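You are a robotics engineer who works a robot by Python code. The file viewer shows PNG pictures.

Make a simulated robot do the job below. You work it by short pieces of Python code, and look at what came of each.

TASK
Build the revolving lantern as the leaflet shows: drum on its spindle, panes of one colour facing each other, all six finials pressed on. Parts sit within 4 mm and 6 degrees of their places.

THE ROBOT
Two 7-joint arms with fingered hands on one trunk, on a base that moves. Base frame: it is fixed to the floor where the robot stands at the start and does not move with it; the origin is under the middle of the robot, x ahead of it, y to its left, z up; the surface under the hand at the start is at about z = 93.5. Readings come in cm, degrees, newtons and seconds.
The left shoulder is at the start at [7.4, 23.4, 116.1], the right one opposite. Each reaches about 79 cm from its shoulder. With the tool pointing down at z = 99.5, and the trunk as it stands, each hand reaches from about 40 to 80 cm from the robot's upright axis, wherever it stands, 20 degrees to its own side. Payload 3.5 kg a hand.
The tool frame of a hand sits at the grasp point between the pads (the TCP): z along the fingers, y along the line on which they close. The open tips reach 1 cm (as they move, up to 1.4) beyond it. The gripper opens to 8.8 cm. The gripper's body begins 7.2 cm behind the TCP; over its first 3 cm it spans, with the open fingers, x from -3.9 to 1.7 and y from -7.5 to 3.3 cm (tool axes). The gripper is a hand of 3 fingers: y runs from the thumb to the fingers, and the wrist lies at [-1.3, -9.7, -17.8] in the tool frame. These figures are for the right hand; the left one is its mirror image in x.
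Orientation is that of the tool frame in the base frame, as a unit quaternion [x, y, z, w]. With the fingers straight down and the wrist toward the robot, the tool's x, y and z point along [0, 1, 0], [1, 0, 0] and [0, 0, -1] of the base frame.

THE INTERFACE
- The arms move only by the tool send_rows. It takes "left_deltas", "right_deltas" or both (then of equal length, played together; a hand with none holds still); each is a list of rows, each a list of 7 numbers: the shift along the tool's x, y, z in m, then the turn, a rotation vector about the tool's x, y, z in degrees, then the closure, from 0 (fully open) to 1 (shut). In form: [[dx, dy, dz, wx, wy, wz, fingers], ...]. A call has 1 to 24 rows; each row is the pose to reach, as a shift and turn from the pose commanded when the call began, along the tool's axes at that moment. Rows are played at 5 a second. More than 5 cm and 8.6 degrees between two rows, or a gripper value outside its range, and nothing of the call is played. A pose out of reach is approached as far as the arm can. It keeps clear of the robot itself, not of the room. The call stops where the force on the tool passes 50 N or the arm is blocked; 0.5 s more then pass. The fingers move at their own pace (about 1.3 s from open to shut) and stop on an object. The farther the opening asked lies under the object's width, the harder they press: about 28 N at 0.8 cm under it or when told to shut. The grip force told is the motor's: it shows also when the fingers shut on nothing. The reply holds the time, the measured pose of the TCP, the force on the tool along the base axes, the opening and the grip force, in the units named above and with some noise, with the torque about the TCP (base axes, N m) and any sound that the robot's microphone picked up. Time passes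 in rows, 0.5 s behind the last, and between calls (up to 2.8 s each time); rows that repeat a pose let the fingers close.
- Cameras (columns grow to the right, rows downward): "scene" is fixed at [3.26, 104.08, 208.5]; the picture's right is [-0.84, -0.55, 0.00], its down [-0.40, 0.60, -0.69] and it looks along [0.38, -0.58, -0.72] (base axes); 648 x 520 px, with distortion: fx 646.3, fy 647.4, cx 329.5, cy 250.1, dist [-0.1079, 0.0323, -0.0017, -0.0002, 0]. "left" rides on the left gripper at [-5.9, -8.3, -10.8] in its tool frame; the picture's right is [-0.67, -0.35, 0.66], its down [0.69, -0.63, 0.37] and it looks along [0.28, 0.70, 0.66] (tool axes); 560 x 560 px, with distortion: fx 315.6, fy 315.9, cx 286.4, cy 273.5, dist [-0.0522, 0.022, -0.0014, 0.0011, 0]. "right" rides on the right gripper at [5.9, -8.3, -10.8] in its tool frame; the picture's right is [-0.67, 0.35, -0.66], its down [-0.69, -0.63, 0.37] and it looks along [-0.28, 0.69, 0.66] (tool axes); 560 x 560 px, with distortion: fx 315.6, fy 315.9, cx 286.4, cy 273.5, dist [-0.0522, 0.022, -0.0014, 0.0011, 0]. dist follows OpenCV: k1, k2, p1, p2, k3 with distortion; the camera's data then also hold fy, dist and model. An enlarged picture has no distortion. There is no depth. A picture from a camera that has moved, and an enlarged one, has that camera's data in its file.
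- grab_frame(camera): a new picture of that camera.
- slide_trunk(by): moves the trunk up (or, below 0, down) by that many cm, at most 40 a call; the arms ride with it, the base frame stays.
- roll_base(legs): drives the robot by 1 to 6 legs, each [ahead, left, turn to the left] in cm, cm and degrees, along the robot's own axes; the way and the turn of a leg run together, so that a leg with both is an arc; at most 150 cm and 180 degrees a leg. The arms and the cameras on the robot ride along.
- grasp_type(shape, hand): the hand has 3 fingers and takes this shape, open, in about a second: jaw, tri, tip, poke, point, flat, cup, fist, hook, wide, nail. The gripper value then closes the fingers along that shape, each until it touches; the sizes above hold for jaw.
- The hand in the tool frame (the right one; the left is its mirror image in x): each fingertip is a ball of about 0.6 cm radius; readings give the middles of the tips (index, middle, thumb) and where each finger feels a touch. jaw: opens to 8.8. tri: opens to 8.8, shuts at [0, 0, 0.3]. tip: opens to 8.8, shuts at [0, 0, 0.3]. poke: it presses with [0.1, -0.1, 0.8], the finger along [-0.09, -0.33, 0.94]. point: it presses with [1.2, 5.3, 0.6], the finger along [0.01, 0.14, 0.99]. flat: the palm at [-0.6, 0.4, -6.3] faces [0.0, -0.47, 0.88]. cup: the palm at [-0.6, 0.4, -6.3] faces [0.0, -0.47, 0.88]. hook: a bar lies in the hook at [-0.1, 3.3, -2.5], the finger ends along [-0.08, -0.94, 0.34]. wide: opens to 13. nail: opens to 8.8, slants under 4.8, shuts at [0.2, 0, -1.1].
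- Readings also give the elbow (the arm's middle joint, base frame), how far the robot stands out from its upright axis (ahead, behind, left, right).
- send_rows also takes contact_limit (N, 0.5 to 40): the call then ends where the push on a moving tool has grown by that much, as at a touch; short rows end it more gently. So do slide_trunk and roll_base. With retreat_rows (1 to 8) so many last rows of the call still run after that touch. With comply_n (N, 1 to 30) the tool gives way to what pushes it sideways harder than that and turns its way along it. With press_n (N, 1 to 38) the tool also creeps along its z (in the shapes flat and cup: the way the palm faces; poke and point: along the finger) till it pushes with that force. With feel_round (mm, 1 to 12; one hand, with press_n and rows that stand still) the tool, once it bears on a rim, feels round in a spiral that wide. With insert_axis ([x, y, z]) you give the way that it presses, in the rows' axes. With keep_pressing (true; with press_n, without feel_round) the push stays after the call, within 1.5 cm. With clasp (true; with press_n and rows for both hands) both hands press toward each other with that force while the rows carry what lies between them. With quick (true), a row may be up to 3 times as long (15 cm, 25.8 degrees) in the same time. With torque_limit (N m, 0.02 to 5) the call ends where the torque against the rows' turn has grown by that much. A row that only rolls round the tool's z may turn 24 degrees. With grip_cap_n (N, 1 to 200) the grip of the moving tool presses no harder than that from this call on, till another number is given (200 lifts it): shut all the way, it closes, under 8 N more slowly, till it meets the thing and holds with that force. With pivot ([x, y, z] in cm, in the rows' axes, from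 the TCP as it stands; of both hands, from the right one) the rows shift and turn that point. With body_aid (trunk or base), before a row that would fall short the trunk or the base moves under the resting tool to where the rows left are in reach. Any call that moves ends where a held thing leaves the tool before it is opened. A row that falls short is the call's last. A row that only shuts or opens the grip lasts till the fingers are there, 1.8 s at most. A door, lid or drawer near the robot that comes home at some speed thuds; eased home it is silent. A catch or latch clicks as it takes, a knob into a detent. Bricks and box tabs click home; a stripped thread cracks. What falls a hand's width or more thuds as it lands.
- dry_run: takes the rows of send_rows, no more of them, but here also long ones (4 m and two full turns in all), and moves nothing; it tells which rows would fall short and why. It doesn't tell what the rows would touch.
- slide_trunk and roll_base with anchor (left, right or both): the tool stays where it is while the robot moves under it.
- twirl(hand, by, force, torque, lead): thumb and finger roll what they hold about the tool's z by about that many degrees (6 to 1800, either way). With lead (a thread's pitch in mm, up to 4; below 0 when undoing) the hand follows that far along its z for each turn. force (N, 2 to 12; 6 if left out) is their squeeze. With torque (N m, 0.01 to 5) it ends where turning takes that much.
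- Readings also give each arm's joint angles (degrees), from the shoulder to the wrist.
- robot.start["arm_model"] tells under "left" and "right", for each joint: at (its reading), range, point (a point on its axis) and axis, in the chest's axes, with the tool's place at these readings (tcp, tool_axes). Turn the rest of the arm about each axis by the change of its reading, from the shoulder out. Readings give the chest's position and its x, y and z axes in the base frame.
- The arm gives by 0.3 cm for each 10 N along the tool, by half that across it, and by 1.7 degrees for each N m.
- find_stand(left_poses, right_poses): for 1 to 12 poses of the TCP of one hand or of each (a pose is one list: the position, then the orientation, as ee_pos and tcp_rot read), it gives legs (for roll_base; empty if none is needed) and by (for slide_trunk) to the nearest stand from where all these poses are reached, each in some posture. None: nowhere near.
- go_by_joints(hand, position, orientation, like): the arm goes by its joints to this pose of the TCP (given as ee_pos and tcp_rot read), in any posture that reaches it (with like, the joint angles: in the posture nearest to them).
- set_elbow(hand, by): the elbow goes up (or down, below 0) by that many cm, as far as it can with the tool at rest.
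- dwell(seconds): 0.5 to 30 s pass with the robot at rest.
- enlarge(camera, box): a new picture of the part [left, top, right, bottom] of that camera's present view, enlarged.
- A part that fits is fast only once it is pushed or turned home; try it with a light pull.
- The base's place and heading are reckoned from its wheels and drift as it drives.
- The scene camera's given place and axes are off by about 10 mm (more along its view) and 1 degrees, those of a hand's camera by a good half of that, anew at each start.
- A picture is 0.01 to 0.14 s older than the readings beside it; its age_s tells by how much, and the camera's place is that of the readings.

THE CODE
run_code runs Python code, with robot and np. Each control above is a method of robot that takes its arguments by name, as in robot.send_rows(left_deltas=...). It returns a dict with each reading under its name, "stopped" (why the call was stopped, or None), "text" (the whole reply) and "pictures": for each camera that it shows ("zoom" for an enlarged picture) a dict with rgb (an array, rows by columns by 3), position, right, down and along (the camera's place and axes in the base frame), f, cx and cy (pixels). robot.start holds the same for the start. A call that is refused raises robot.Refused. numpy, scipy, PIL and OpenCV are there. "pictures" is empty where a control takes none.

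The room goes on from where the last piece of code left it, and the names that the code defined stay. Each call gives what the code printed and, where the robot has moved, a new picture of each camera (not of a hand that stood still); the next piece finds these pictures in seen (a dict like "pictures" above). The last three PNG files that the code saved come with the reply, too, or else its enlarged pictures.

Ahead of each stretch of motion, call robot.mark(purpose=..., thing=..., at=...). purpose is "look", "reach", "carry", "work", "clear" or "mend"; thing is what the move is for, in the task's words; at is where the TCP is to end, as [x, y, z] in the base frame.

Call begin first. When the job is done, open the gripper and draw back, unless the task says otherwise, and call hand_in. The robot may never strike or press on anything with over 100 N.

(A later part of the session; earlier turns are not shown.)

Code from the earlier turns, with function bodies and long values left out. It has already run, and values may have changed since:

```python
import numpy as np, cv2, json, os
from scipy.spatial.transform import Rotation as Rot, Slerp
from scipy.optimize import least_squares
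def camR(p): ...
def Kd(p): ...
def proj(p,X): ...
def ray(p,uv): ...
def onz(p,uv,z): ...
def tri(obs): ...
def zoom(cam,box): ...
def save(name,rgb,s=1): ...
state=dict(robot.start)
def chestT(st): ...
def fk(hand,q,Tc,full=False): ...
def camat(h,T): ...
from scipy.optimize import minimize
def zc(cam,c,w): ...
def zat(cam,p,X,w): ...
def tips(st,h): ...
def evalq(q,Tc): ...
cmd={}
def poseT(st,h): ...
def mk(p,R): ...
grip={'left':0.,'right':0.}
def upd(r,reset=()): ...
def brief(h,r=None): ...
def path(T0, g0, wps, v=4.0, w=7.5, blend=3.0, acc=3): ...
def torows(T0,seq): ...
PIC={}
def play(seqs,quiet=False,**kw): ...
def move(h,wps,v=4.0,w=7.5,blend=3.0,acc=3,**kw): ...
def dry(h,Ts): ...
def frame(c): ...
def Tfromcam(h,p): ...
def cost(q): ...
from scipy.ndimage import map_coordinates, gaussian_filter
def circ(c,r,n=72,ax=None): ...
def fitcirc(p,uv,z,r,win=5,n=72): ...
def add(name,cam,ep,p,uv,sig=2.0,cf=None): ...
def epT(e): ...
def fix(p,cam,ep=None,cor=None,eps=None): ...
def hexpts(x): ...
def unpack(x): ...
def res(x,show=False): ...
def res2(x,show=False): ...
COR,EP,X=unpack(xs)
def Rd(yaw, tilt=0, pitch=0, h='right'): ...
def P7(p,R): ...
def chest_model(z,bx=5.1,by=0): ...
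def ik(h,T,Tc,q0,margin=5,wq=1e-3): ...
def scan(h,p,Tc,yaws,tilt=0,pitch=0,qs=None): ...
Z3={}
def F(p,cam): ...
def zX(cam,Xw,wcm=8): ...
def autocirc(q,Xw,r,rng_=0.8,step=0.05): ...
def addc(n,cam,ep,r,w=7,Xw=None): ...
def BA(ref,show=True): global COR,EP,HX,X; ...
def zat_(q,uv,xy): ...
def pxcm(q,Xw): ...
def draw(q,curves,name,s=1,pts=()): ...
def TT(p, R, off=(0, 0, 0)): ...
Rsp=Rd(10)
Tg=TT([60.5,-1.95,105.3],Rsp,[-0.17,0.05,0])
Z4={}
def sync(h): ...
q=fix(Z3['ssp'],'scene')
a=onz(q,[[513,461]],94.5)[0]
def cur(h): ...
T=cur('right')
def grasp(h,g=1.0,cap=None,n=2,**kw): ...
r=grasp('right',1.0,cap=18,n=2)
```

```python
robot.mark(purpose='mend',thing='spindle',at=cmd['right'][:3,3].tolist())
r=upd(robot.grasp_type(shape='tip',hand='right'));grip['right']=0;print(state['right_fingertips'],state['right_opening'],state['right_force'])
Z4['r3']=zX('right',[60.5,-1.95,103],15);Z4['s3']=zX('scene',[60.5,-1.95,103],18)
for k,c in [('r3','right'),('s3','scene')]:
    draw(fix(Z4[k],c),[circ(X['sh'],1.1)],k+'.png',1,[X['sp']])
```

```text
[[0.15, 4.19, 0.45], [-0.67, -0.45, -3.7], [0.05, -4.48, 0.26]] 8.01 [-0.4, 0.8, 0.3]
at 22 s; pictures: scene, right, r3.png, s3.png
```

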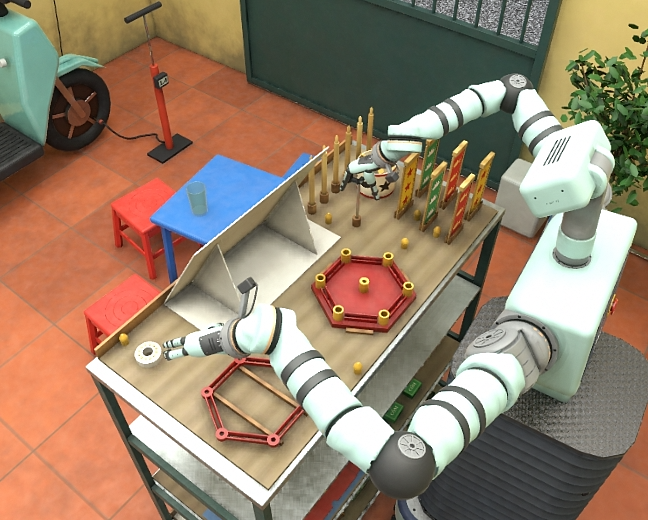

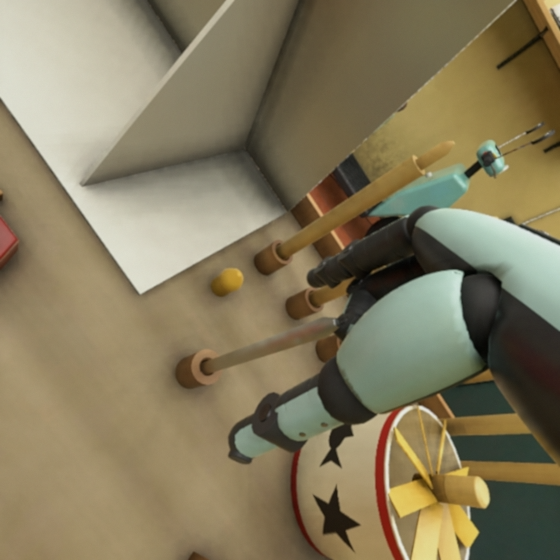

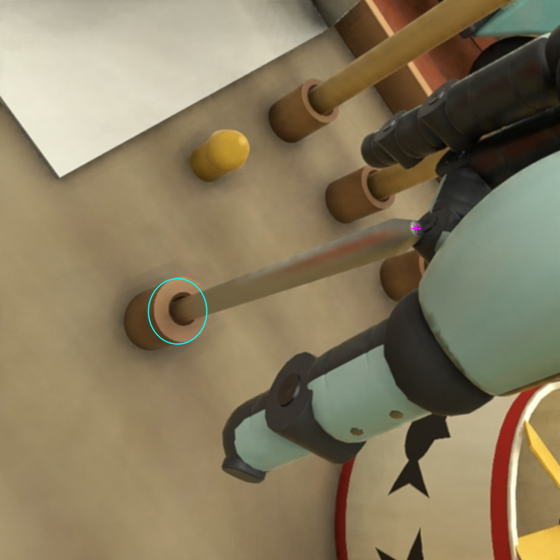

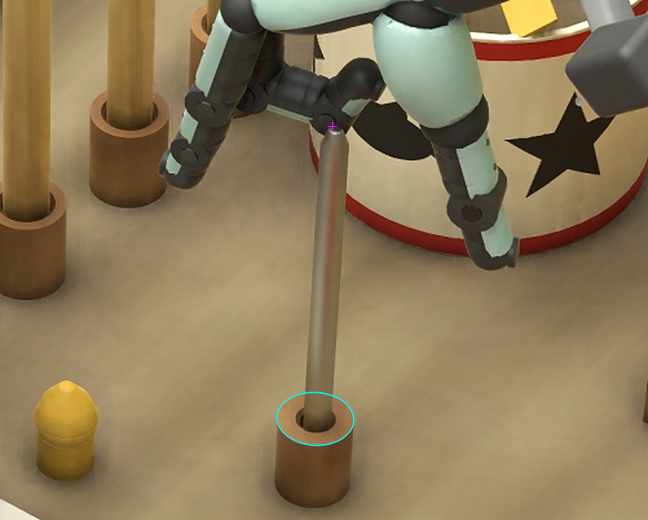

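```python
def rodplane(q,A,B,r,srch=0.6,n=30):
    im=gaussian_filter(q['rgb'].astype(float),(1,1,0)); H,W=im.shape[:2]
    A=np.array(A,float);B=np.array(B,float);t=np.linspace(0,1,n);Pt=A+t[:,None]*(B-A)
    ax=(B-A)/np.linalg.norm(B-A); nn=np.cross(ax,A-q['position']);nn/=np.linalg.norm(nn)
    s=np.arange(-srch-r-.15,srch+r+.15,0.005)
    uv=proj(q,(Pt[:,None]+s[None,:,None]*nn).reshape(-1,3)).reshape(n,len(s),2)
    val=np.stack([map_coordinates(im[...,k],[uv[...,1],uv[...,0]],order=1,mode='nearest') for k in range(3)],-1)
    pxs=np.linalg.norm(uv[n//2,1]-uv[n//2,0]);k=max(int(round(1.0/pxs)),1)
    g=np.zeros((n,len(s)));g[:,k:-k]=np.linalg.norm(val[:,2*k:]-val[:,:-2*k],axis=-1);g=np.sqrt(g)
    def sc(a,b,rr):
        c=a[...,None]+(b-a)[...,None]*t;ii=np.broadcast_to(np.arange(n),c.shape)
        return (map_coordinates(g,[ii,(c-rr-s[0])/0.005],order=1,mode='nearest')+map_coordinates(g,[ii,(c+rr-s[0])/0.005],order=1,mode='nearest')).mean(-1)/2
    o=np.arange(-srch,srch,0.015);a,b=np.meshgrid(o,o);best=None
    for rr in r*np.array([.94,.97,1,1.03,1.06]):
        v=sc(a,b,rr);i=v.argmax()
        if best is None or v.ravel()[i]>best[0]: best=(v.ravel()[i],a.ravel()[i],b.ravel()[i],rr)
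    o=minimize(lambda x:-sc(np.array([x[0]]),np.array([x[1]]),x[2])[0],best[1:],method='Nelder-Mead',options=dict(initial_simplex=np.array(best[1:])+np.r_[np.zeros((1,3)),np.eye(3)*.01],xatol=1e-3))
    a,b,rr=o.x;A2=A+a*nn;B2=B+b*nn;N=np.cross(A2-q['position'],B2-q['position']);N/=np.linalg.norm(N)
    return N,N@q['position'],(round(a,3),round(b,3),round(rr,3),round(-o.fun,1))
def rodline(pl):
    # returns function z -> point on the axis
    def at(z):
        M=np.array([p[0][:2] for p in pl]);b=np.array([p[1]-p[0][2]*z for p in pl]);return np.r_[np.linalg.lstsq(M,b,rcond=None)[0],z]
    return at
pl=[rodplane(fix(Z4[k],c),[60.5,-1.95,97.5],[60.5,-1.95,106.3],0.4,0.4) for k,c in [('r3','right'),('s3','scene')]]
print([p[2] for p in pl]);L=rodline(pl);print(L(94.5),L(97),L(105.8),L(107.9))
T=cur('right');print(T[:3,3],np.linalg.inv(T)@np.r_[L(105.8),1])
```

```text
[(np.float64(-0.039), np.float64(-0.011), np.float64(0.393), np.float64(5.3)), (np.float64(-0.057), np.float64(-0.092), np.float64(0.398), np.float64(6.1))]
[60.47 -1.99 94.5 ] [60.45 -1.97 97.  ] [ 60.37  -1.9  105.8 ] [ 60.35  -1.88 107.9 ]
[ 60.34  -1.77 105.37] [-0.13  0.   -0.43  1.  ]
at 22 s; pictures: none, as the robot has not moved
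```

```python
cmd['right']=cur('right')
Tg=TT(L(106.0),Rsp,[0.04,0,0])
robot.mark(purpose='reach',thing='spindle',at=Tg[:3,3].tolist())
r=play({'right':[(Tg,0.3),(Tg,0.6),(Tg,0.75)]});print(state['right_fingertips'])
T=cur('right');print(np.linalg.inv(T)@np.r_[L(105.8),1])
r=grasp('right',1.0,cap=14,n=1)
Z4['r3']=zX('right',[60.5,-1.95,103],15);Z4['s3']=zX('scene',[60.5,-1.95,103],18)
for k,c in [('r3','right'),('s3','scene')]:
    draw(fix(Z4[k],c),[circ(X['sh'],1.1)],k+'.png',1,[X['sp']])
```

```text
right t 25.0 pos [60.53, -1.99, 106.1] err [ 0.15 -0.05  0.1 ] 0.29 F [0.9, 0.3, -0.8] M [0.0, -0.02, -0.01] open 2.13 gf 0.1 q [103.2, 63.1, -88.9, 105.4, -127.4, 69.6, -135.7] stop None
[[0.12, 1.37, 0.25], [-0.8, -0.26, -4.02], [-0.01, -1.54, 0.3]]
[0.18 0.09 0.25 1.  ]
right t 26.7 pos [60.52, -1.98, 106.1] err [ 0.14 -0.04  0.1 ] 0.29 F [0.6, -0.5, 0.3] M [-0.05, 0.0, -0.01] open 0.42 gf 6.5 q [103.2, 63.1, -88.9, 105.5, -127.4, 69.6, -135.6] stop None
[[0.11, 0.83, 0.23], [-0.71, -0.33, -4.45], [-0.04, -0.69, 0.2]] ['right_touch: [[0.1, 0.53, 0.29], -, [0.08, -0.26, 0.19]]']
at 27 s; pictures: scene, right, r3.png, s3.png
```

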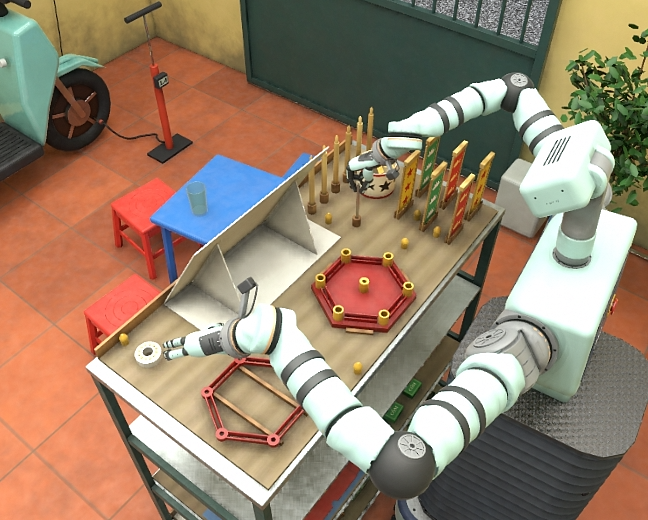

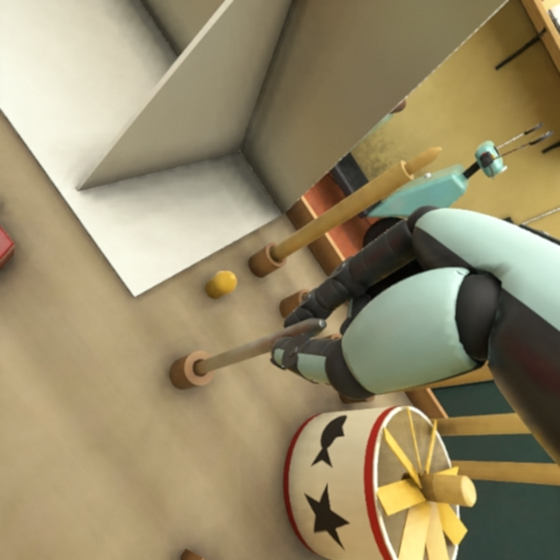

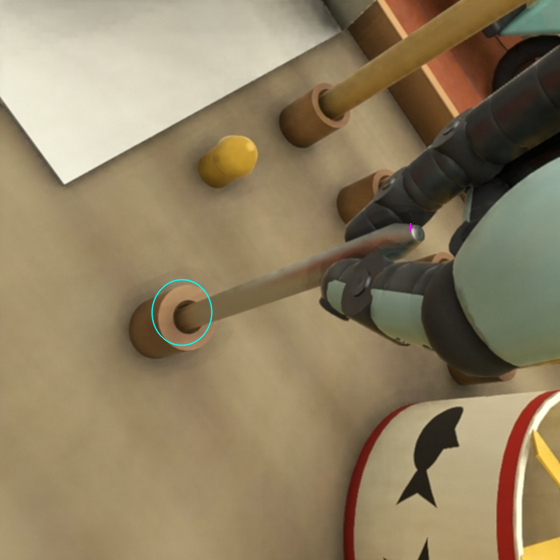

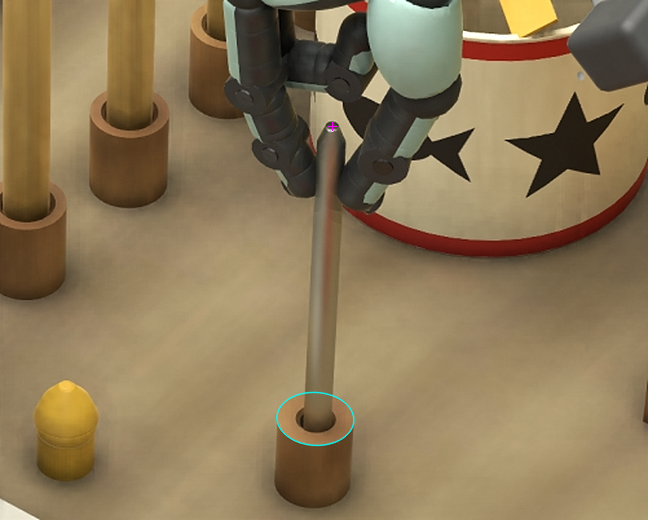

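```python
def est(h):
    return (np.array(state[h+'_ee_pos'])+cur(h)[:3,3])/2
def filt(h,k=0.35):
    e=est(h)-cmd[h][:3,3];cmd[h]=cmd[h].copy();cmd[h][:3,3]+=k*e;return e
def up(T,dz,d=(0,0)):
    T=T.copy();T[2,3]+=dz;T[:2,3]+=d;return T
print(filt('right'))
R2=Rd(25)
Th=TT([*X['O'][:2],111.4],R2,[0.09,0.13,0])
robot.mark(purpose='carry',thing='spindle',at=[*Th[:2,3],107.5])
r=move('right',[up(cmd['right'],7),up(Th,2.0),Th],v=2.6,blend=2.5)
print(state['right_fingertips'],state.get('right_touch'))
Z5={}
Z5['r']=zX('right',[*X['O'][:2],104],15);Z5['s']=zX('scene',[*X['O'][:2],104],17)
for k,c in [('r','right'),('s','scene')]:
    draw(fix(Z5[k],c),[circ(X['O'],1.1),circ([*X['O'][:2],99.9],.4)],k+'.png',1)
```

```text
[ 0.04 -0.1   0.07]
right t 30.1 pos [47.35, 17.18, 111.46] err [0.02 0.18 0.06] 0.32 F [0.2, 0.2, -0.2] M [0.01, -0.02, 0.01] open 0.34 gf 6.3 q [117.9, 42.2, -83.1, 113.8, -125.9, 80.6, -124.1] stop None
[[0.13, 0.94, 0.46], [-0.7, -0.16, -4.88], [0.09, -0.62, 0.24]] [[0.11, 0.44, 0.32], None, [0.23, -0.1, 0.3]]
at 30 s; pictures: scene, right, r.png, s.png
```

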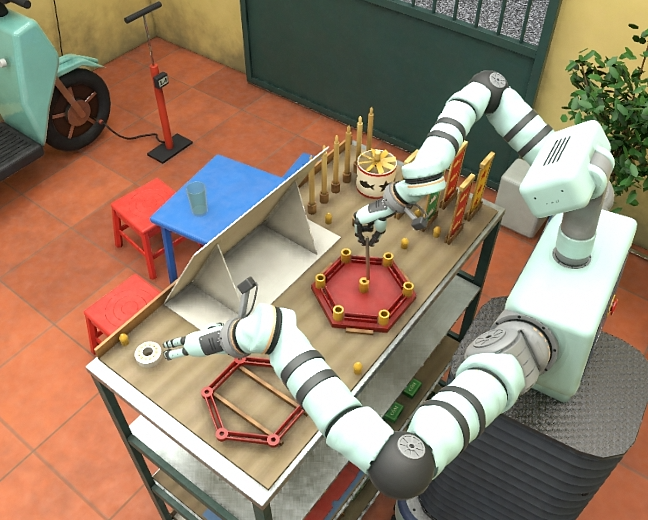

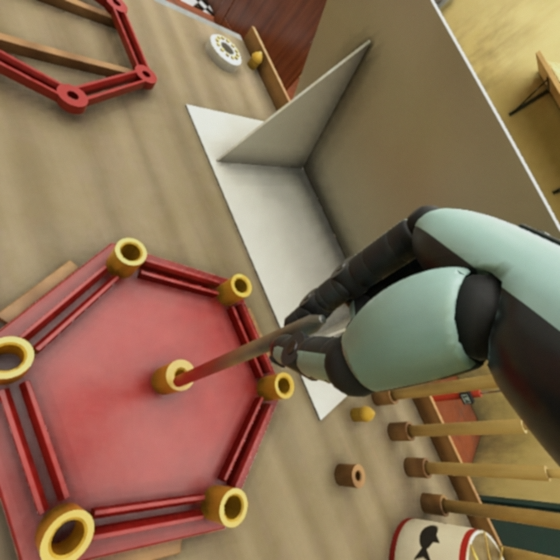

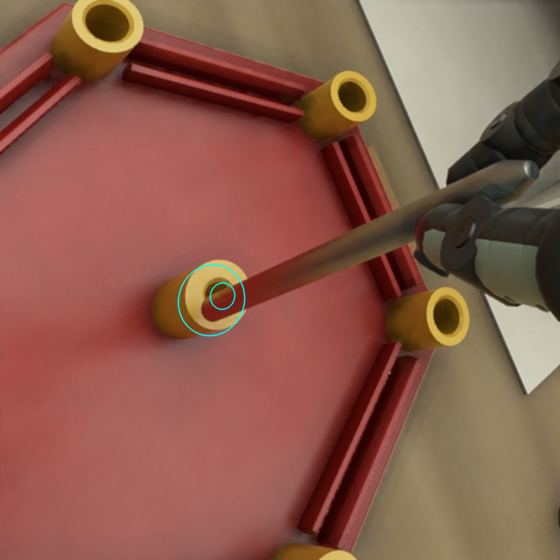

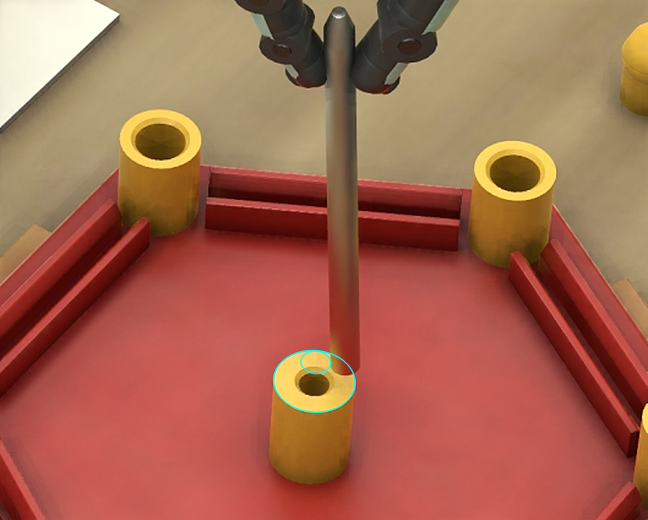

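```python
def shifted(q,x):
    q2=dict(q);R=camR(q)@Rot.from_rotvec(np.radians(x[3:])).as_matrix().T
    q2.update(position=q['position']+x[:3],right=R[0],down=R[1],along=R[2]);return q2
def locate(h,marks,rng_=0.4,verbose=True):
    # marks: list of (3D centre, radius); returns correction of this hand camera's present pose
    q0=fix(frame(h),h);obs=[]
    for Xw,r in marks:
        uv=proj(q0,Xw)[0]
        if not(25<uv[0]<535 and 25<uv[1]<535) or (np.array(Xw)-q0['position'])@q0['along']<3: continue
        q=fix(zX(h,Xw,max(5,r*4)),h);uv,rr,rs=autocirc(q,np.array(Xw),r,rng_)
        if abs(rr-r)<0.04 and rs<0.5: obs.append((q,uv,np.array(Xw)))
    def f(x): return np.r_[np.concatenate([(proj(shifted(q,x),Xw)[0]-uv)/pxcm(q,Xw)/0.02 for q,uv,Xw in obs]),x[:3]/0.12,x[3:]/0.15]
    if not obs: print('no marks');return np.zeros(6)
    o=least_squares(f,np.zeros(6),loss='soft_l1')
    if verbose: print('locate',h,len(obs),o.x,'res',np.abs(o.fun[:-6]).max().round(1))
    return o.x
socks=lambda ns:[(X[n],1.1 if n=='O' else 1.15) for n in ns]
cx_=locate('right',socks('ABCDEF'))
T=cur('right');T[:3,3]+=cx_[:3]
qr=shifted(fix(Z5['r'],'right'),cx_);qs=fix(Z5['s'],'scene')
pl=[rodplane(qr,[47.2,16.8,101],[47.4,17.1,108],0.4,0.9),rodplane(qs,[47.2,16.8,101],[47.4,17.1,108],0.4,0.9)]
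print([p[2] for p in pl]);L=rodline(pl);print(L(99.9),L(111.2),T[:3,3],X['O'])
d=L(111)-L(100);d/=np.linalg.norm(d);print('axis in tool',T[:3,:3].T@d*57.3,np.linalg.inv(T)@np.r_[L(111.2),1])
draw(qr,[circ(X['O'],1.1),circ(L(99.9),.4),circ(L(105),.4)],'r.png');draw(qs,[circ(X['O'],1.1),circ(L(99.9),.4),circ(L(105),.4)],'s.png');
```

```text
locate right 4 [-0.26 -0.02  0.04 -0.01  0.03 -0.02] res 0.2
[(np.float64(0.095), np.float64(0.056), np.float64(0.411), np.float64(6.4)), (np.float64(-0.365), np.float64(-0.232), np.float64(0.399), np.float64(6.5))]
[46.61 16.93 99.9 ] [ 47.25  17.31 111.2 ] [ 47.06  17.25 111.52] [47.41 17.13 99.13]
axis in tool [  0.38   3.68 -57.18] [-0.03  0.2   0.32  1.  ]
at 30 s; pictures: r.png, s.png
```

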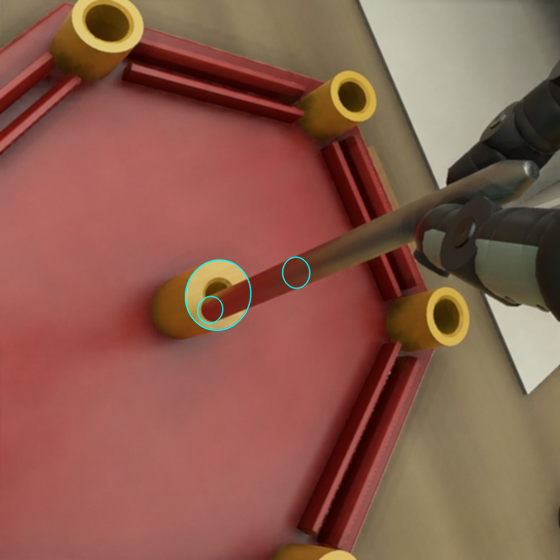

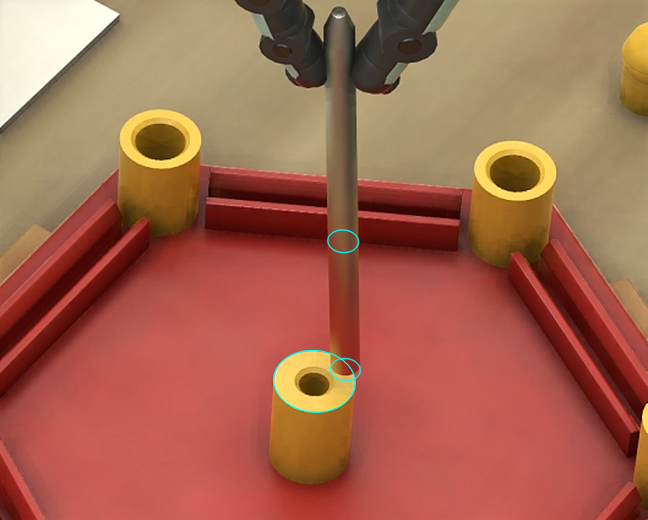

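```python
def align(T,b,d,bt,gain=1.0):
    d=np.array(d)/np.linalg.norm(d);ax=np.cross(d,[0,0,1.]);R=Rot.from_rotvec(gain*ax/max(np.linalg.norm(ax),1e-9)*np.arcsin(np.linalg.norm(ax))).as_matrix()
    return mk(R@(T[:3,3]-b)+bt,R@T[:3,:3])
def meas_rod(h,xy,z0,z1,r,marks,srch=0.5,show=True,zb=None,wr=15):
    c=[*xy,(z0+z1)/2-1];cx_=locate(h,marks)
    qr=shifted(fix(zX(h,c,wr),h),cx_);qs=fix(zX('scene',c,max(15,(z1-z0)*1.3+4)),'scene')
    pl=[rodplane(q,[*xy,z0],[*xy,z1],r,srch) for q in (qr,qs)];L=rodline(pl)
    d=L(z1)-L(z0);d/=np.linalg.norm(d);zb=z0 if zb is None else zb
    print([tuple(map(float,p[2])) for p in pl],'planes angle',round(np.degrees(np.arccos(abs(pl[0][0]@pl[1][0]))),0),'foot off',L(zb)[:2]-xy,'lean deg',d[:2]*57.3)
    if show:
        ims=[draw(q,[circ(L(zb),r),circ(L(z1),r)]+[circ(a,b) for a,b in marks],None) for q in (qr,qs)]
        save('m.png',np.hstack([ims[0][20:540],ims[1]]))
    return L,d
T1=align(cmd['right'],L(100.1),d,[*X['O'][:2],99.6])
robot.mark(purpose='carry',thing='spindle',at=up(T1,-3.5)[:3,3].tolist())
r=move('right',[T1],v=0.4,w=1.5,acc=2)
L,d=meas_rod('right',X['O'][:2],100.6,108,0.4,socks('ABCDEF'),zb=99.6)
```

```text
right t 31.2 pos [47.54, 16.91, 111.08] err [0.06 0.1  0.16] 0.28 F [-0.3, 0.2, 0.2] M [-0.04, 0.04, -0.02] open 0.34 gf 5.9 q [116.8, 43.6, -83.8, 117.4, -131.6, 79.2, -119.4] stop None
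locate right 4 [-0.2   0.01  0.13  0.05 -0.02 -0.1 ] res 0.4
[(-0.129, -0.12, 0.392, 6.7), (-0.006, 0.017, 0.397, 6.8)] planes angle 55.0 foot off [ 0.06 -0.14] lean deg [0.17 0.05]
at 31 s; pictures: scene, right, m.png
```

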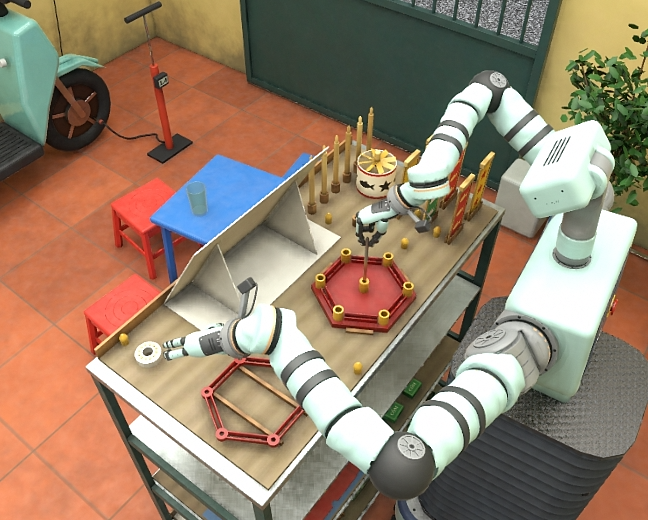

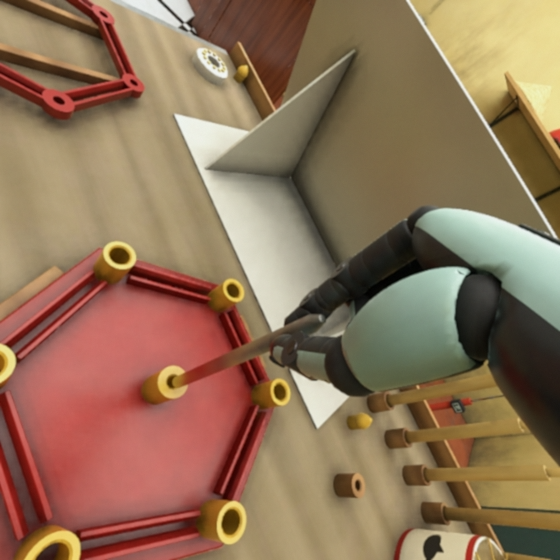

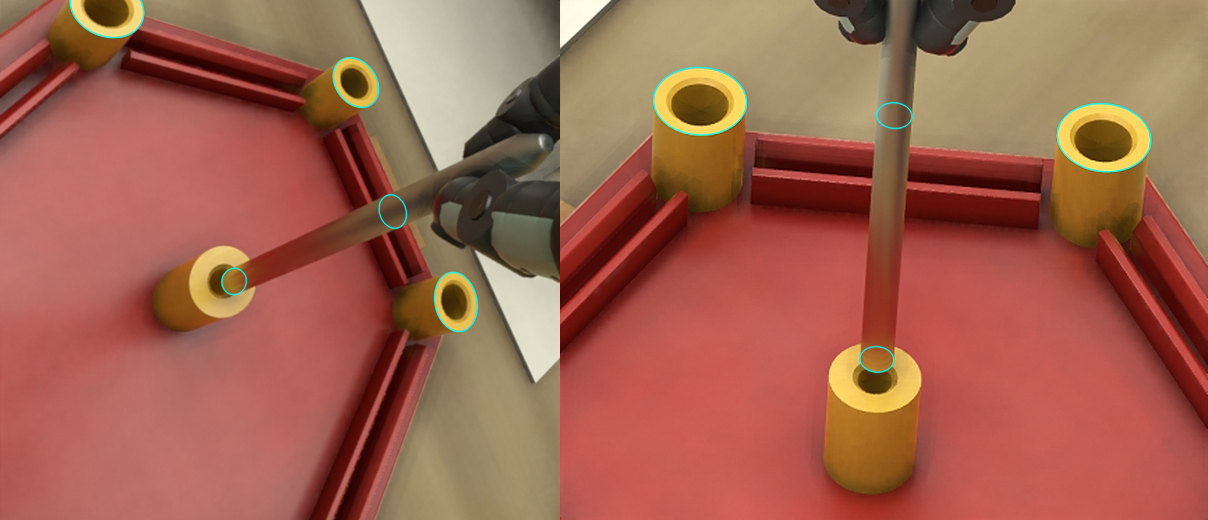

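```python
off=X['O'][:2]-L(99.6)[:2]
T1=up(cmd['right'],-0.15,off);z0=T1[2,3]
robot.mark(purpose='work',thing='spindle',at=up(T1,-3.8)[:3,3].tolist())
seq=[(T1,1),(up(T1,-0.2),1)]+[(up(T1,-z),1) for z in np.arange(0.5,4.3,0.35)]
r=play({'right':seq},contact_limit=4);print(z0,state['right_fingertips'],state.get('right_touch'),[l for l in r['text'].split('\n') if 'sound' in l])
L,d=meas_rod('right',X['O'][:2],99.9,105.5,0.4,socks('ABCDEF'),zb=99.2)
```

```text
right t 34.4 pos [47.7, 16.84, 107.49] err [0. 0. 0.] 0.0 F [2.9, -3.1, -1.2] M [-0.02, -0.04, -0.01] open 0.5 gf 8.8 q [113.8, 41.6, -86.6, 118.6, -137.2, 78.1, -115.0] stop stopped in row 13 (right hand): the force on the tool changed by as much as was asked; the commanded pose now lies on the row's line, as far along as the tool got
110.76745244321816 [[0.07, 0.42, 0.18], [-0.7, -0.16, -4.88], [-0.11, -0.24, -0.06]] [[0.12, 0.5, 0.25], None, [0.14, -0.24, 0.31]] []
locate right 4 [-0.19 -0.02  0.01 -0.06  0.02  0.07] res 0.3
[(0.048, 0.148, 0.397, 6.9), (-0.022, -0.053, 0.399, 7.1)] planes angle 59.0 foot off [-0.04  0.04] lean deg [-0.9  1.1]
at 34 s; pictures: scene, right, m.png
```

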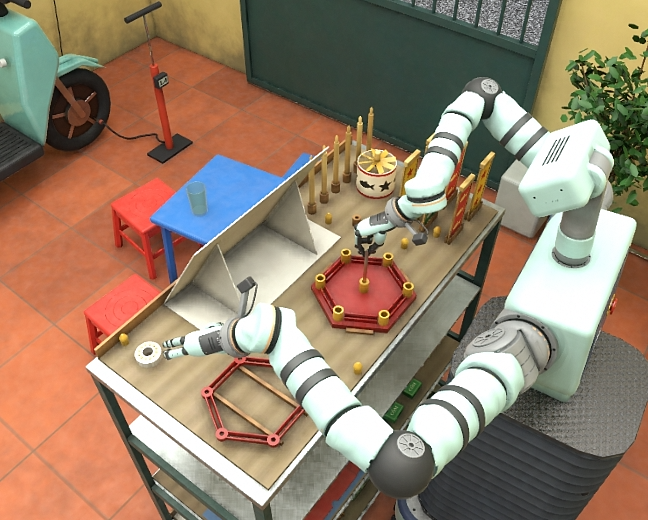

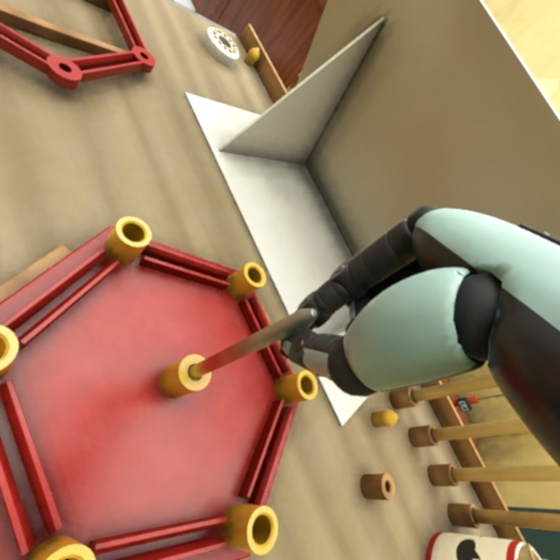

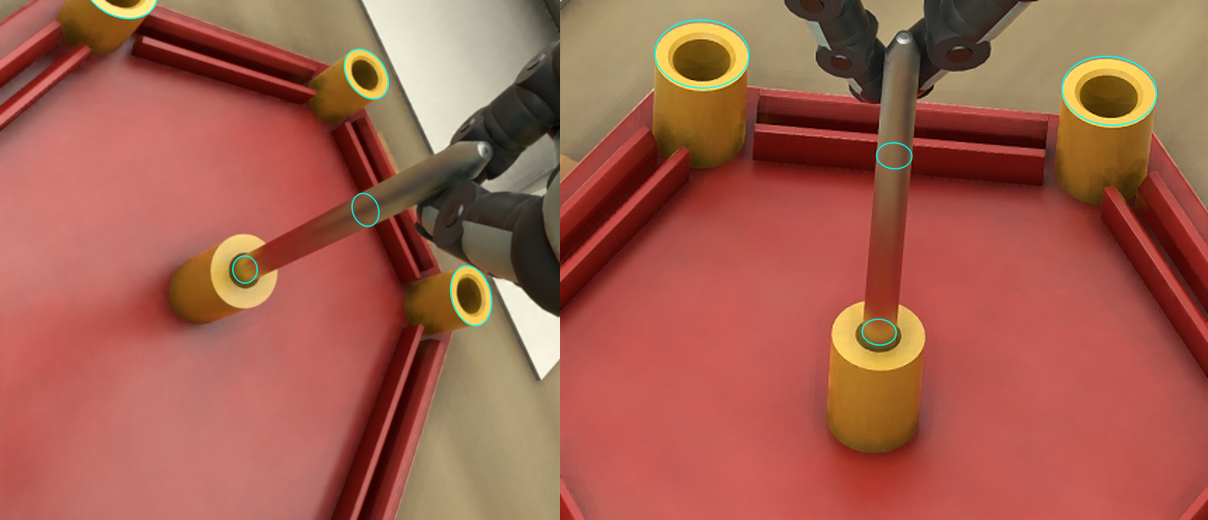

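```python
print(filt('right',0.5))
T0=cmd['right'].copy()
Tdr=mk([60,-12,120],Rd(-5))
robot.mark(purpose='clear',thing='spindle',at=Tdr[:3,3].tolist())
seq=[(T0,0.7),(T0,0.6),(T0,0.6)]+path(T0,0.6,[(up(T0,9),0.6),(Tdr,0.6)],v=3.5,blend=4)
print(dry('right',[a for a,b in seq]))
r=play({'right':seq})
Z5['s']=zX('scene',[*X['O'][:2],103],19);qs=fix(Z5['s'],'scene')
print(rodplane(qs,[*X['O'][:2],100],[*X['O'][:2],108],0.4)[2])
draw(qs,[circ([*X['O'][:2],96],1.1),circ(X['O'],1.1),circ([*X['A'][:2],96],1.15)],'s.png',2,[[*X['O'][:2],z] for z in (109,109.5)]);
```

```text
[-0.01  0.03 -0.01]
every row is in reach
right fingertips at the last pose, as now bent (base frame): [[60.2, -11.8, 119.8], [59.6, -12.6, 124.9], [59.6, -12.0, 120.0]]
right t 39.6 pos [59.9, -11.68, 120.08] err [-0.1   0.32  0.08] 0.42 F [0.7, -0.1, -0.1] M [-0.02, 0.02, 0.04] open 3.41 gf 0.2 q [118.8, 75.3, -89.8, 99.3, -117.8, 86.7, -149.3] stop None
(np.float64(-0.008), np.float64(0.004), np.float64(0.399), np.float64(7.3))
at 40 s; pictures: scene, right, s.png
```

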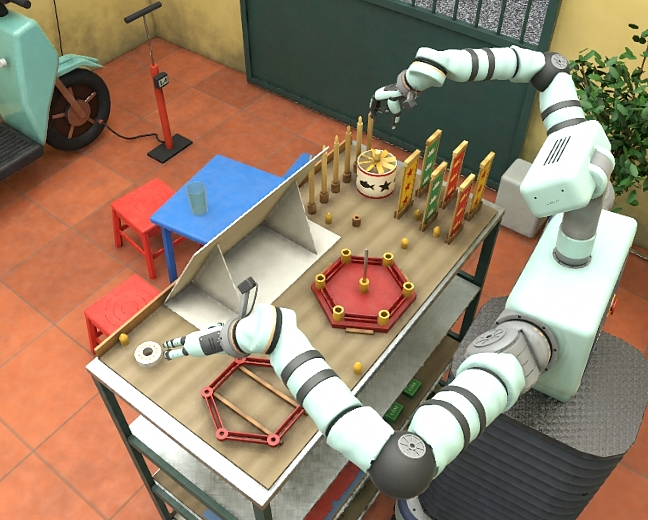

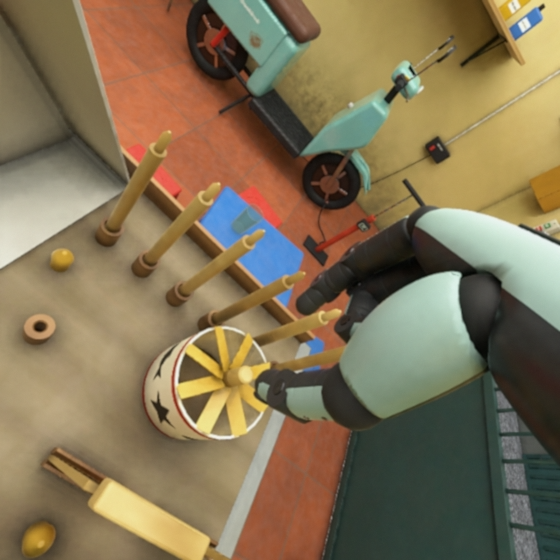

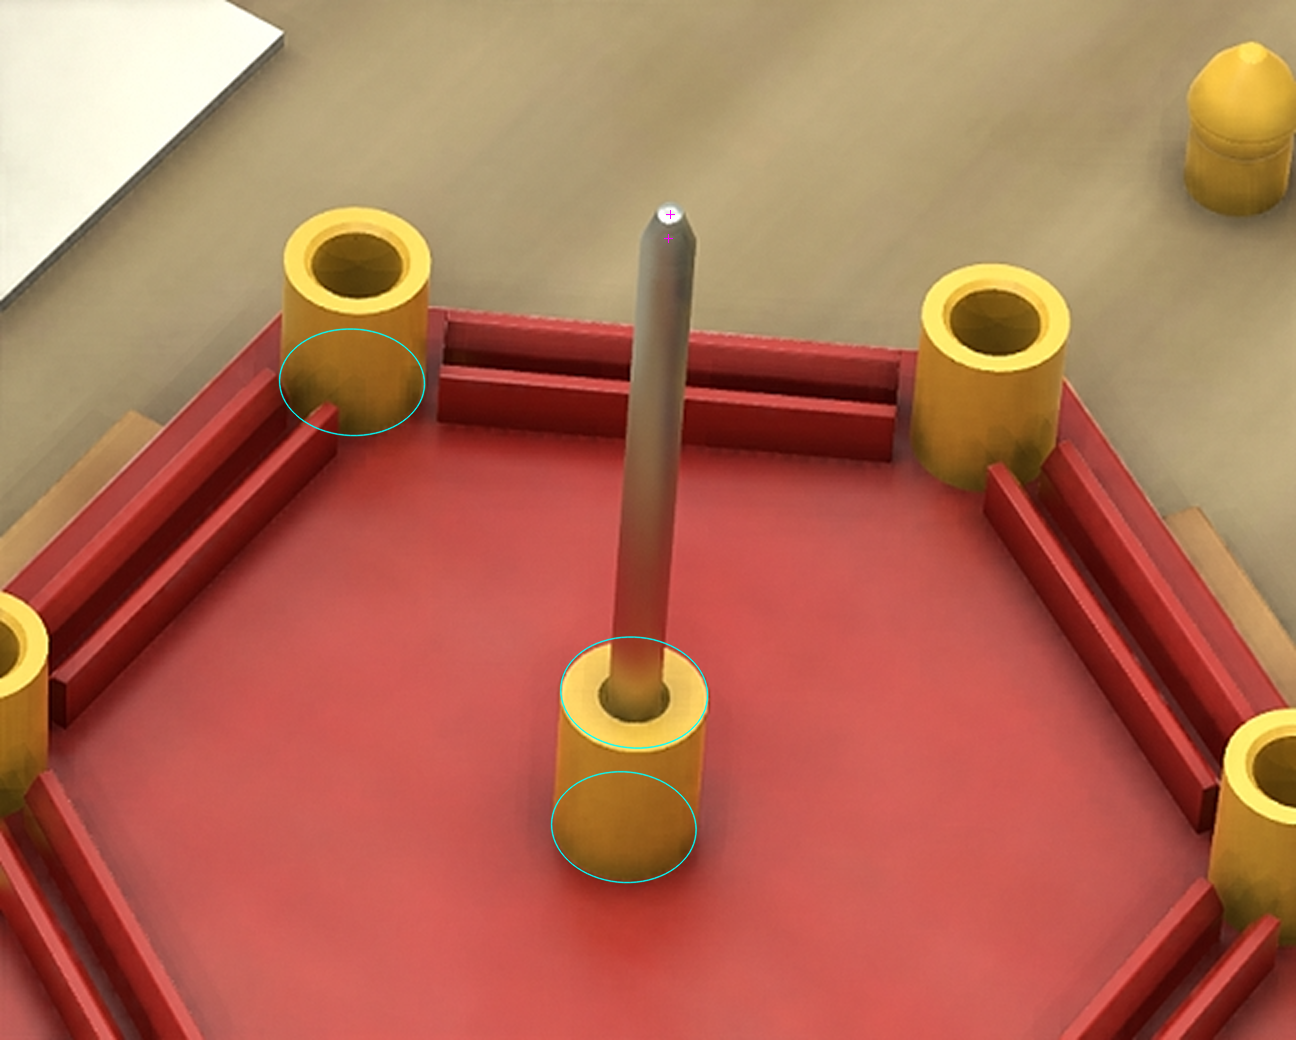

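```python
X['tip']=np.r_[X['O'][:2],109.5]
q=fix(Z3['led'],'left');print(fitcirc(q,proj(q,[*X['LED'][:2],96.1])[0],96.1,2.8,4))
draw(q,[circ([*X['LED'][:2],z],r_) for z,r_ in [(94.5,2.8),(96.05,2.8),(96.33,1.14),(94.5,1.14)]]+[circ([*X['f1'][:2],94.5],.8),circ([*X['f1'][:2],96.2],.92)],'a.png',2)
Tc=chestT(state)
for z in [97.5,112.5]: print(z,scan('left',[47.4,17.1,z],Tc,[-10,10,30,45,60,75],tilt=33))
print(scan('left',[77.1,56.9,96],Tc,[45,55,65,75],tilt=33))
for y in [30,45,60]:
    q_,e=ik('left',mk([47.4,17.1,97.5],Rd(y,33,0,'left')),Tc,np.array(state['left_joint angles']));print(y,np.round(q_),e,fk('left',q_,Tc,True)[1][[3,5]].ravel())
```

```text
(array([278.25, 276.79]), np.float64(2.7936280147789994), 0.22826441858246288)
97.5 -10:ok 10:ok 30:ok 45:ok 60:ok 75:ok
112.5 -10:ok 10:ok 30:2.1 45:3.6 60:4.9 75:6.1
45:ok 55:ok 65:ok 75:ok
30 [  52.   38.  -55.  135.   63. -129.  167.] 0.0011874017074421427 [ 33.16  48.87 102.83  33.63  21.57 111.73]
45 [  31.    8.  -38.  131.   46. -154.  158.] 0.0011122318689291337 [ 24.76  36.56  91.53  32.95  17.85 111.73]
60 [  26.   -8.  -36.  124.   23. -155.  154.] 0.0007859667804335507 [ 20.95  29.17  90.6   33.24  14.08 111.73]
at 40 s; pictures: a.png
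```

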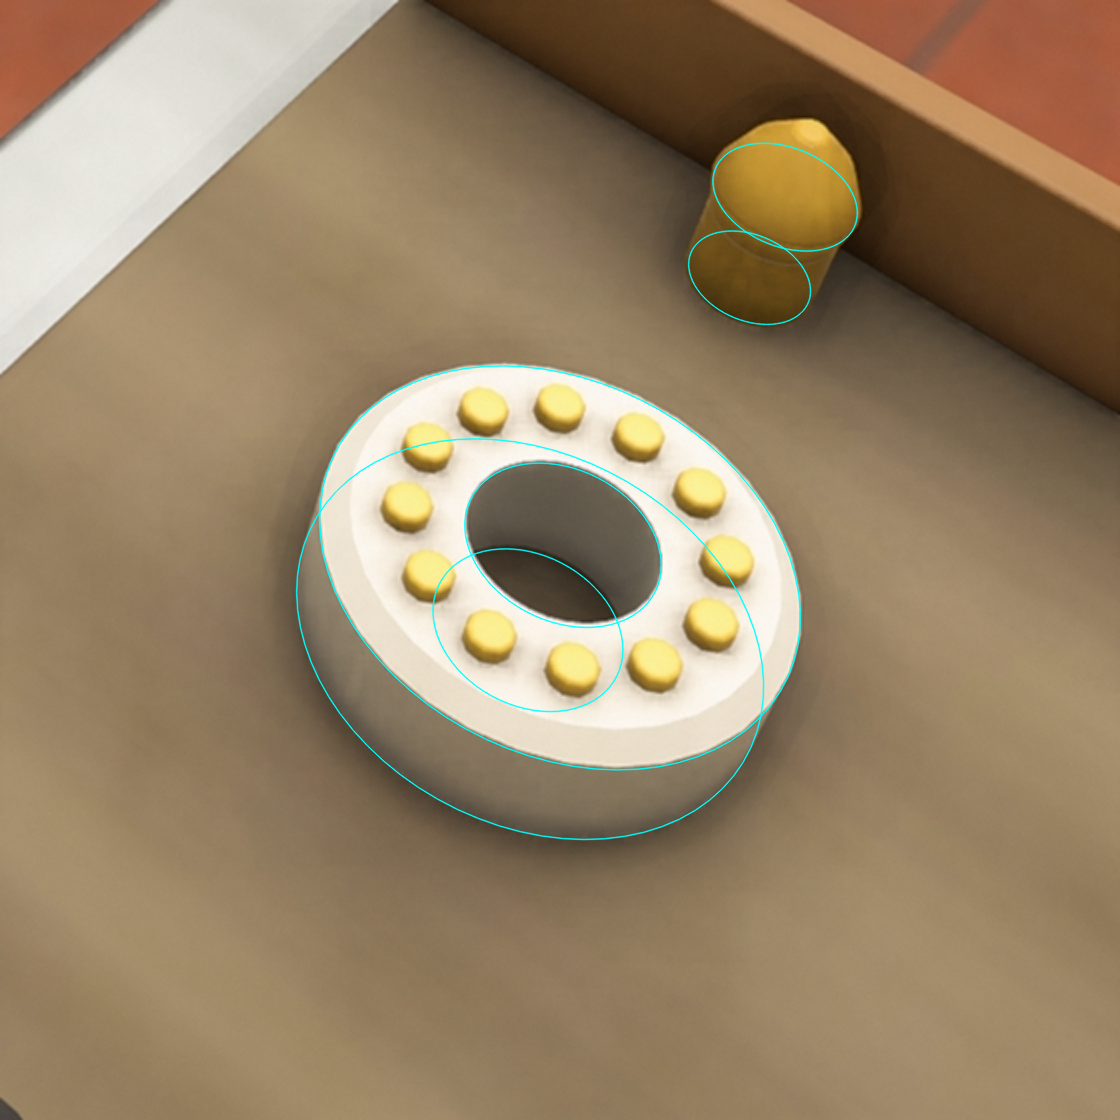

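```python
cmd['left']=mk((np.array([59.9,58.07,115.81])+np.array(state['left_ee_pos'])+cur('left')[:3,3])/3,cur('left')[:3,:3])
Rl=Rd(62,30,0,'left');Tg=TT([*X['LED'][:2],95.68],Rl,[0.1,0,0.3])
Ta=up(Tg,3.0)
sq=path(cmd['left'],0,[(up(Tg,7,(-2,0)),0.08),(Ta,0.1)],blend=4);print(dry('left',[a for a,b in sq]+[Tg]))
robot.mark(purpose='reach',thing='lamp ring',at=Tg[:3,3].tolist())
r=play({'left':sq});print(state['left_fingertips'])
cx_=locate('left',[(X['LED']+[0,0,.03],1.135),(np.r_[X['LED'][:2],96.1],2.8)]);T=cur('left');print(T[:3,3]+cx_[:3],state['left_ee_pos'],Ta[:3,3])
q=shifted(fix(zX('left',X['LED']+[0,0,1],15),'left'),cx_);T[:3,3]+=cx_[:3]
def tipsT(T,h): return np.array(state[h+'_fingertips'])@T[:3,:3].T+T[:3,3]
draw(q,[circ([*X['LED'][:2],96.1],2.8)]+[circ(t,.55,ax=t-q['position']) for t in tipsT(T,'left')],'a.png',1,tipsT(up(T,-3),'left'));
```

```text
every row is in reach
left fingertips at the last pose, as now bent (base frame): [[80.0, 61.2, 96.2], [79.0, 61.8, 95.4], [74.9, 52.7, 96.0]]
left t 42.6 pos [77.28, 57.28, 99.19] err [0.21 0.38 0.2 ] 0.32 F [0.7, 0.3, 0.1] M [-0.01, 0.02, 0.0] open 7.77 gf 0.1 q [68.5, 55.5, -49.8, 51.4, 62.9, -64.2, 106.8] stop None
[[-0.44, 4.37, 0.43], [0.93, 4.44, 0.31], [-0.02, -4.66, 0.24]]
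locate left 2 [-0.05 -0.01 -0.02 -0.    0.02  0.01] res 0.2
[77.14 57.3  99.06] [77.28, 57.28, 99.19] [77.07 56.9  98.99]
at 43 s; pictures: scene, left, a.png
```

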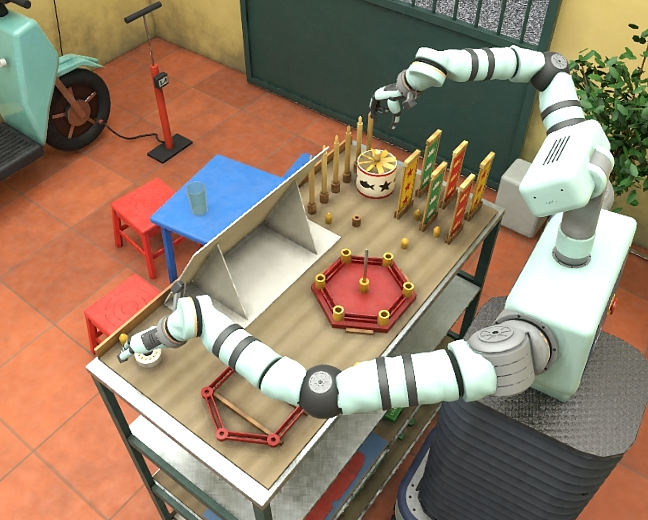

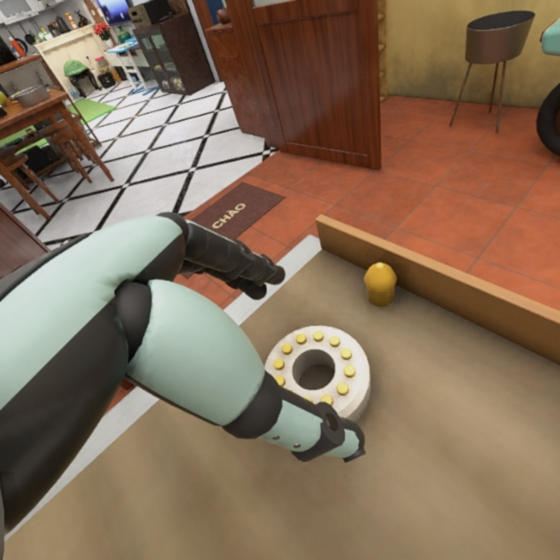

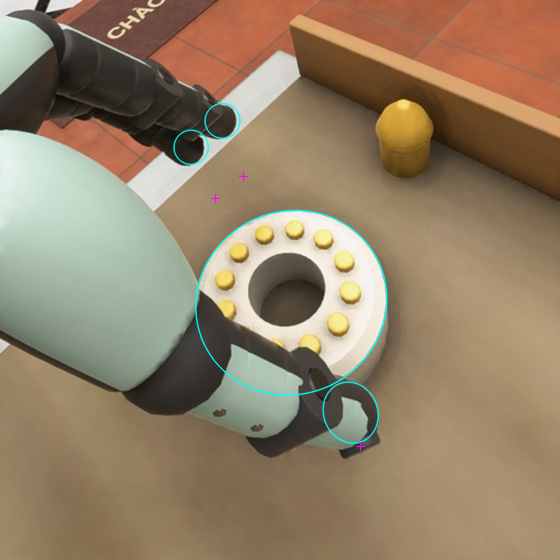

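```python
cmd['left']=cmd['left'].copy();cmd['left'][:3,3]=(2*T[:3,3]+np.array(state['left_ee_pos']))/3
r=move('left',[(Tg,0.15)],v=1.2,acc=2,contact_limit=6)
r=grasp('left',0.5,cap=14,n=2)
q=fix(zX('left',X['LED'],10),'left');save('a.png',q['rgb'])
print(onz(q,[autocirc(q,X['LED']+[0,0,.03],1.135,0.5)[0]],96.36))
```

```text
left t 44.5 pos [77.22, 56.85, 95.82] err [ 0.15 -0.05 -0.17] 0.32 F [0.5, -0.3, -0.2] M [0.01, 0.03, -0.03] open 7.5 gf 0.0 q [66.2, 53.6, -50.4, 50.4, 59.8, -60.9, 107.9] stop None
left t 45.8 pos [77.18, 56.88, 95.81] err [ 0.11 -0.02 -0.18] 0.32 F [0.1, -0.2, -0.4] M [-0.01, 0.02, 0.04] open 4.91 gf 14.1 q [66.1, 53.7, -50.4, 50.6, 59.8, -61.0, 108.0] stop None
[[-0.47, 3.13, 0.29], [0.93, 3.05, 0.33], [0.03, -3.01, 0.22]] ['left_touch: [[-0.51, 2.89, 0.29], [0.9, 2.83, 0.37], [0.01, -2.58, 0.21]]']
[[77.13 56.82 96.36]]
at 46 s; pictures: scene, left, a.png
```

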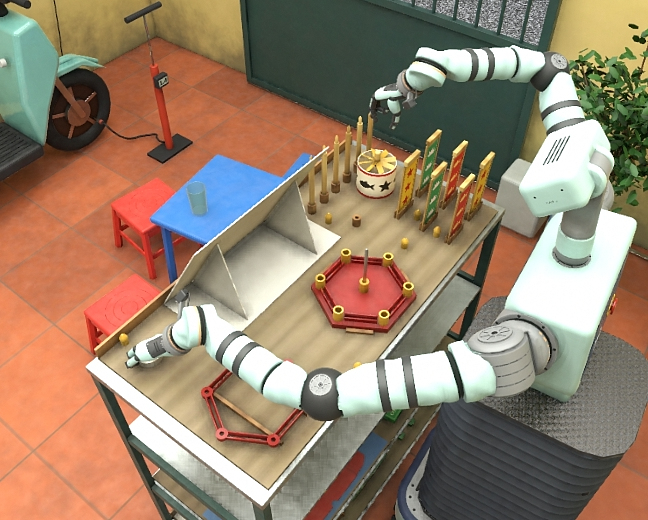

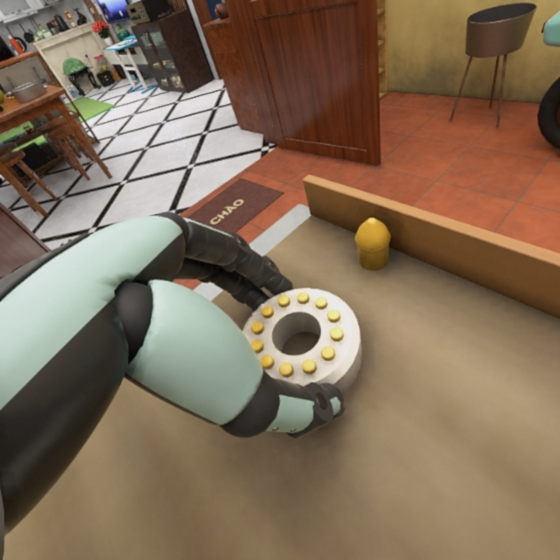

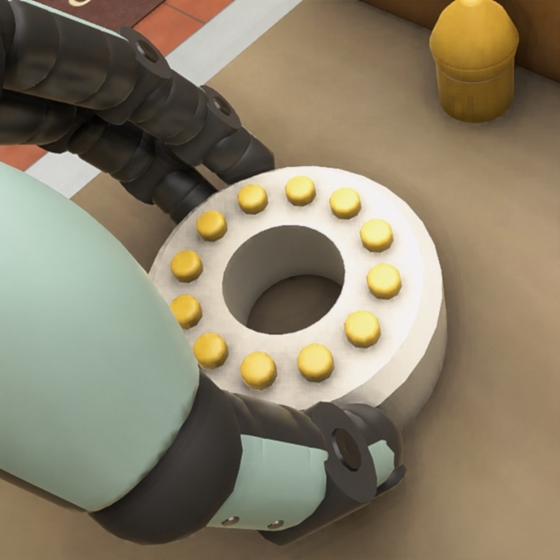

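```python
qref=q;Tref=cur('left')
lampT=np.linalg.inv(Tref)@mk([77.13,56.82,96.36],np.eye(3))   # top centre of the lamp in the tool frame
print(lampT)
def lampat(p,yaw): return TT(p,Rd(yaw,30,0,'left'),lampT[:3,3])
filt('left',0.6)
wps=[up(cmd['left'],4),lampat([64,58.5,108],52),lampat([53,38,114],22),lampat([*X['O'][:2],114],0),lampat([*X['O'][:2],112.1],0)]
sq=path(cmd['left'],grip['left'],[(a,grip['left']) for a in wps],v=4,blend=6);print(len(sq),dry('left',[a for a,b in sq][-20:]+[lampat([*X['O'][:2],z],0) for z in (108,104,100,97.9)]))
```

```text
[[-0.77  0.4  -0.5  -0.22]
 [ 0.47  0.88 -0.    0.08]
 [ 0.44 -0.24 -0.87 -0.23]
 [ 0.    0.    0.    1.  ]]
19 every row is in reach
left fingertips at the last pose, as now bent (base frame): [[50.6, 16.5, 97.4], [50.5, 17.7, 96.7], [44.4, 16.9, 97.2]]
at 46 s; pictures: scene
```

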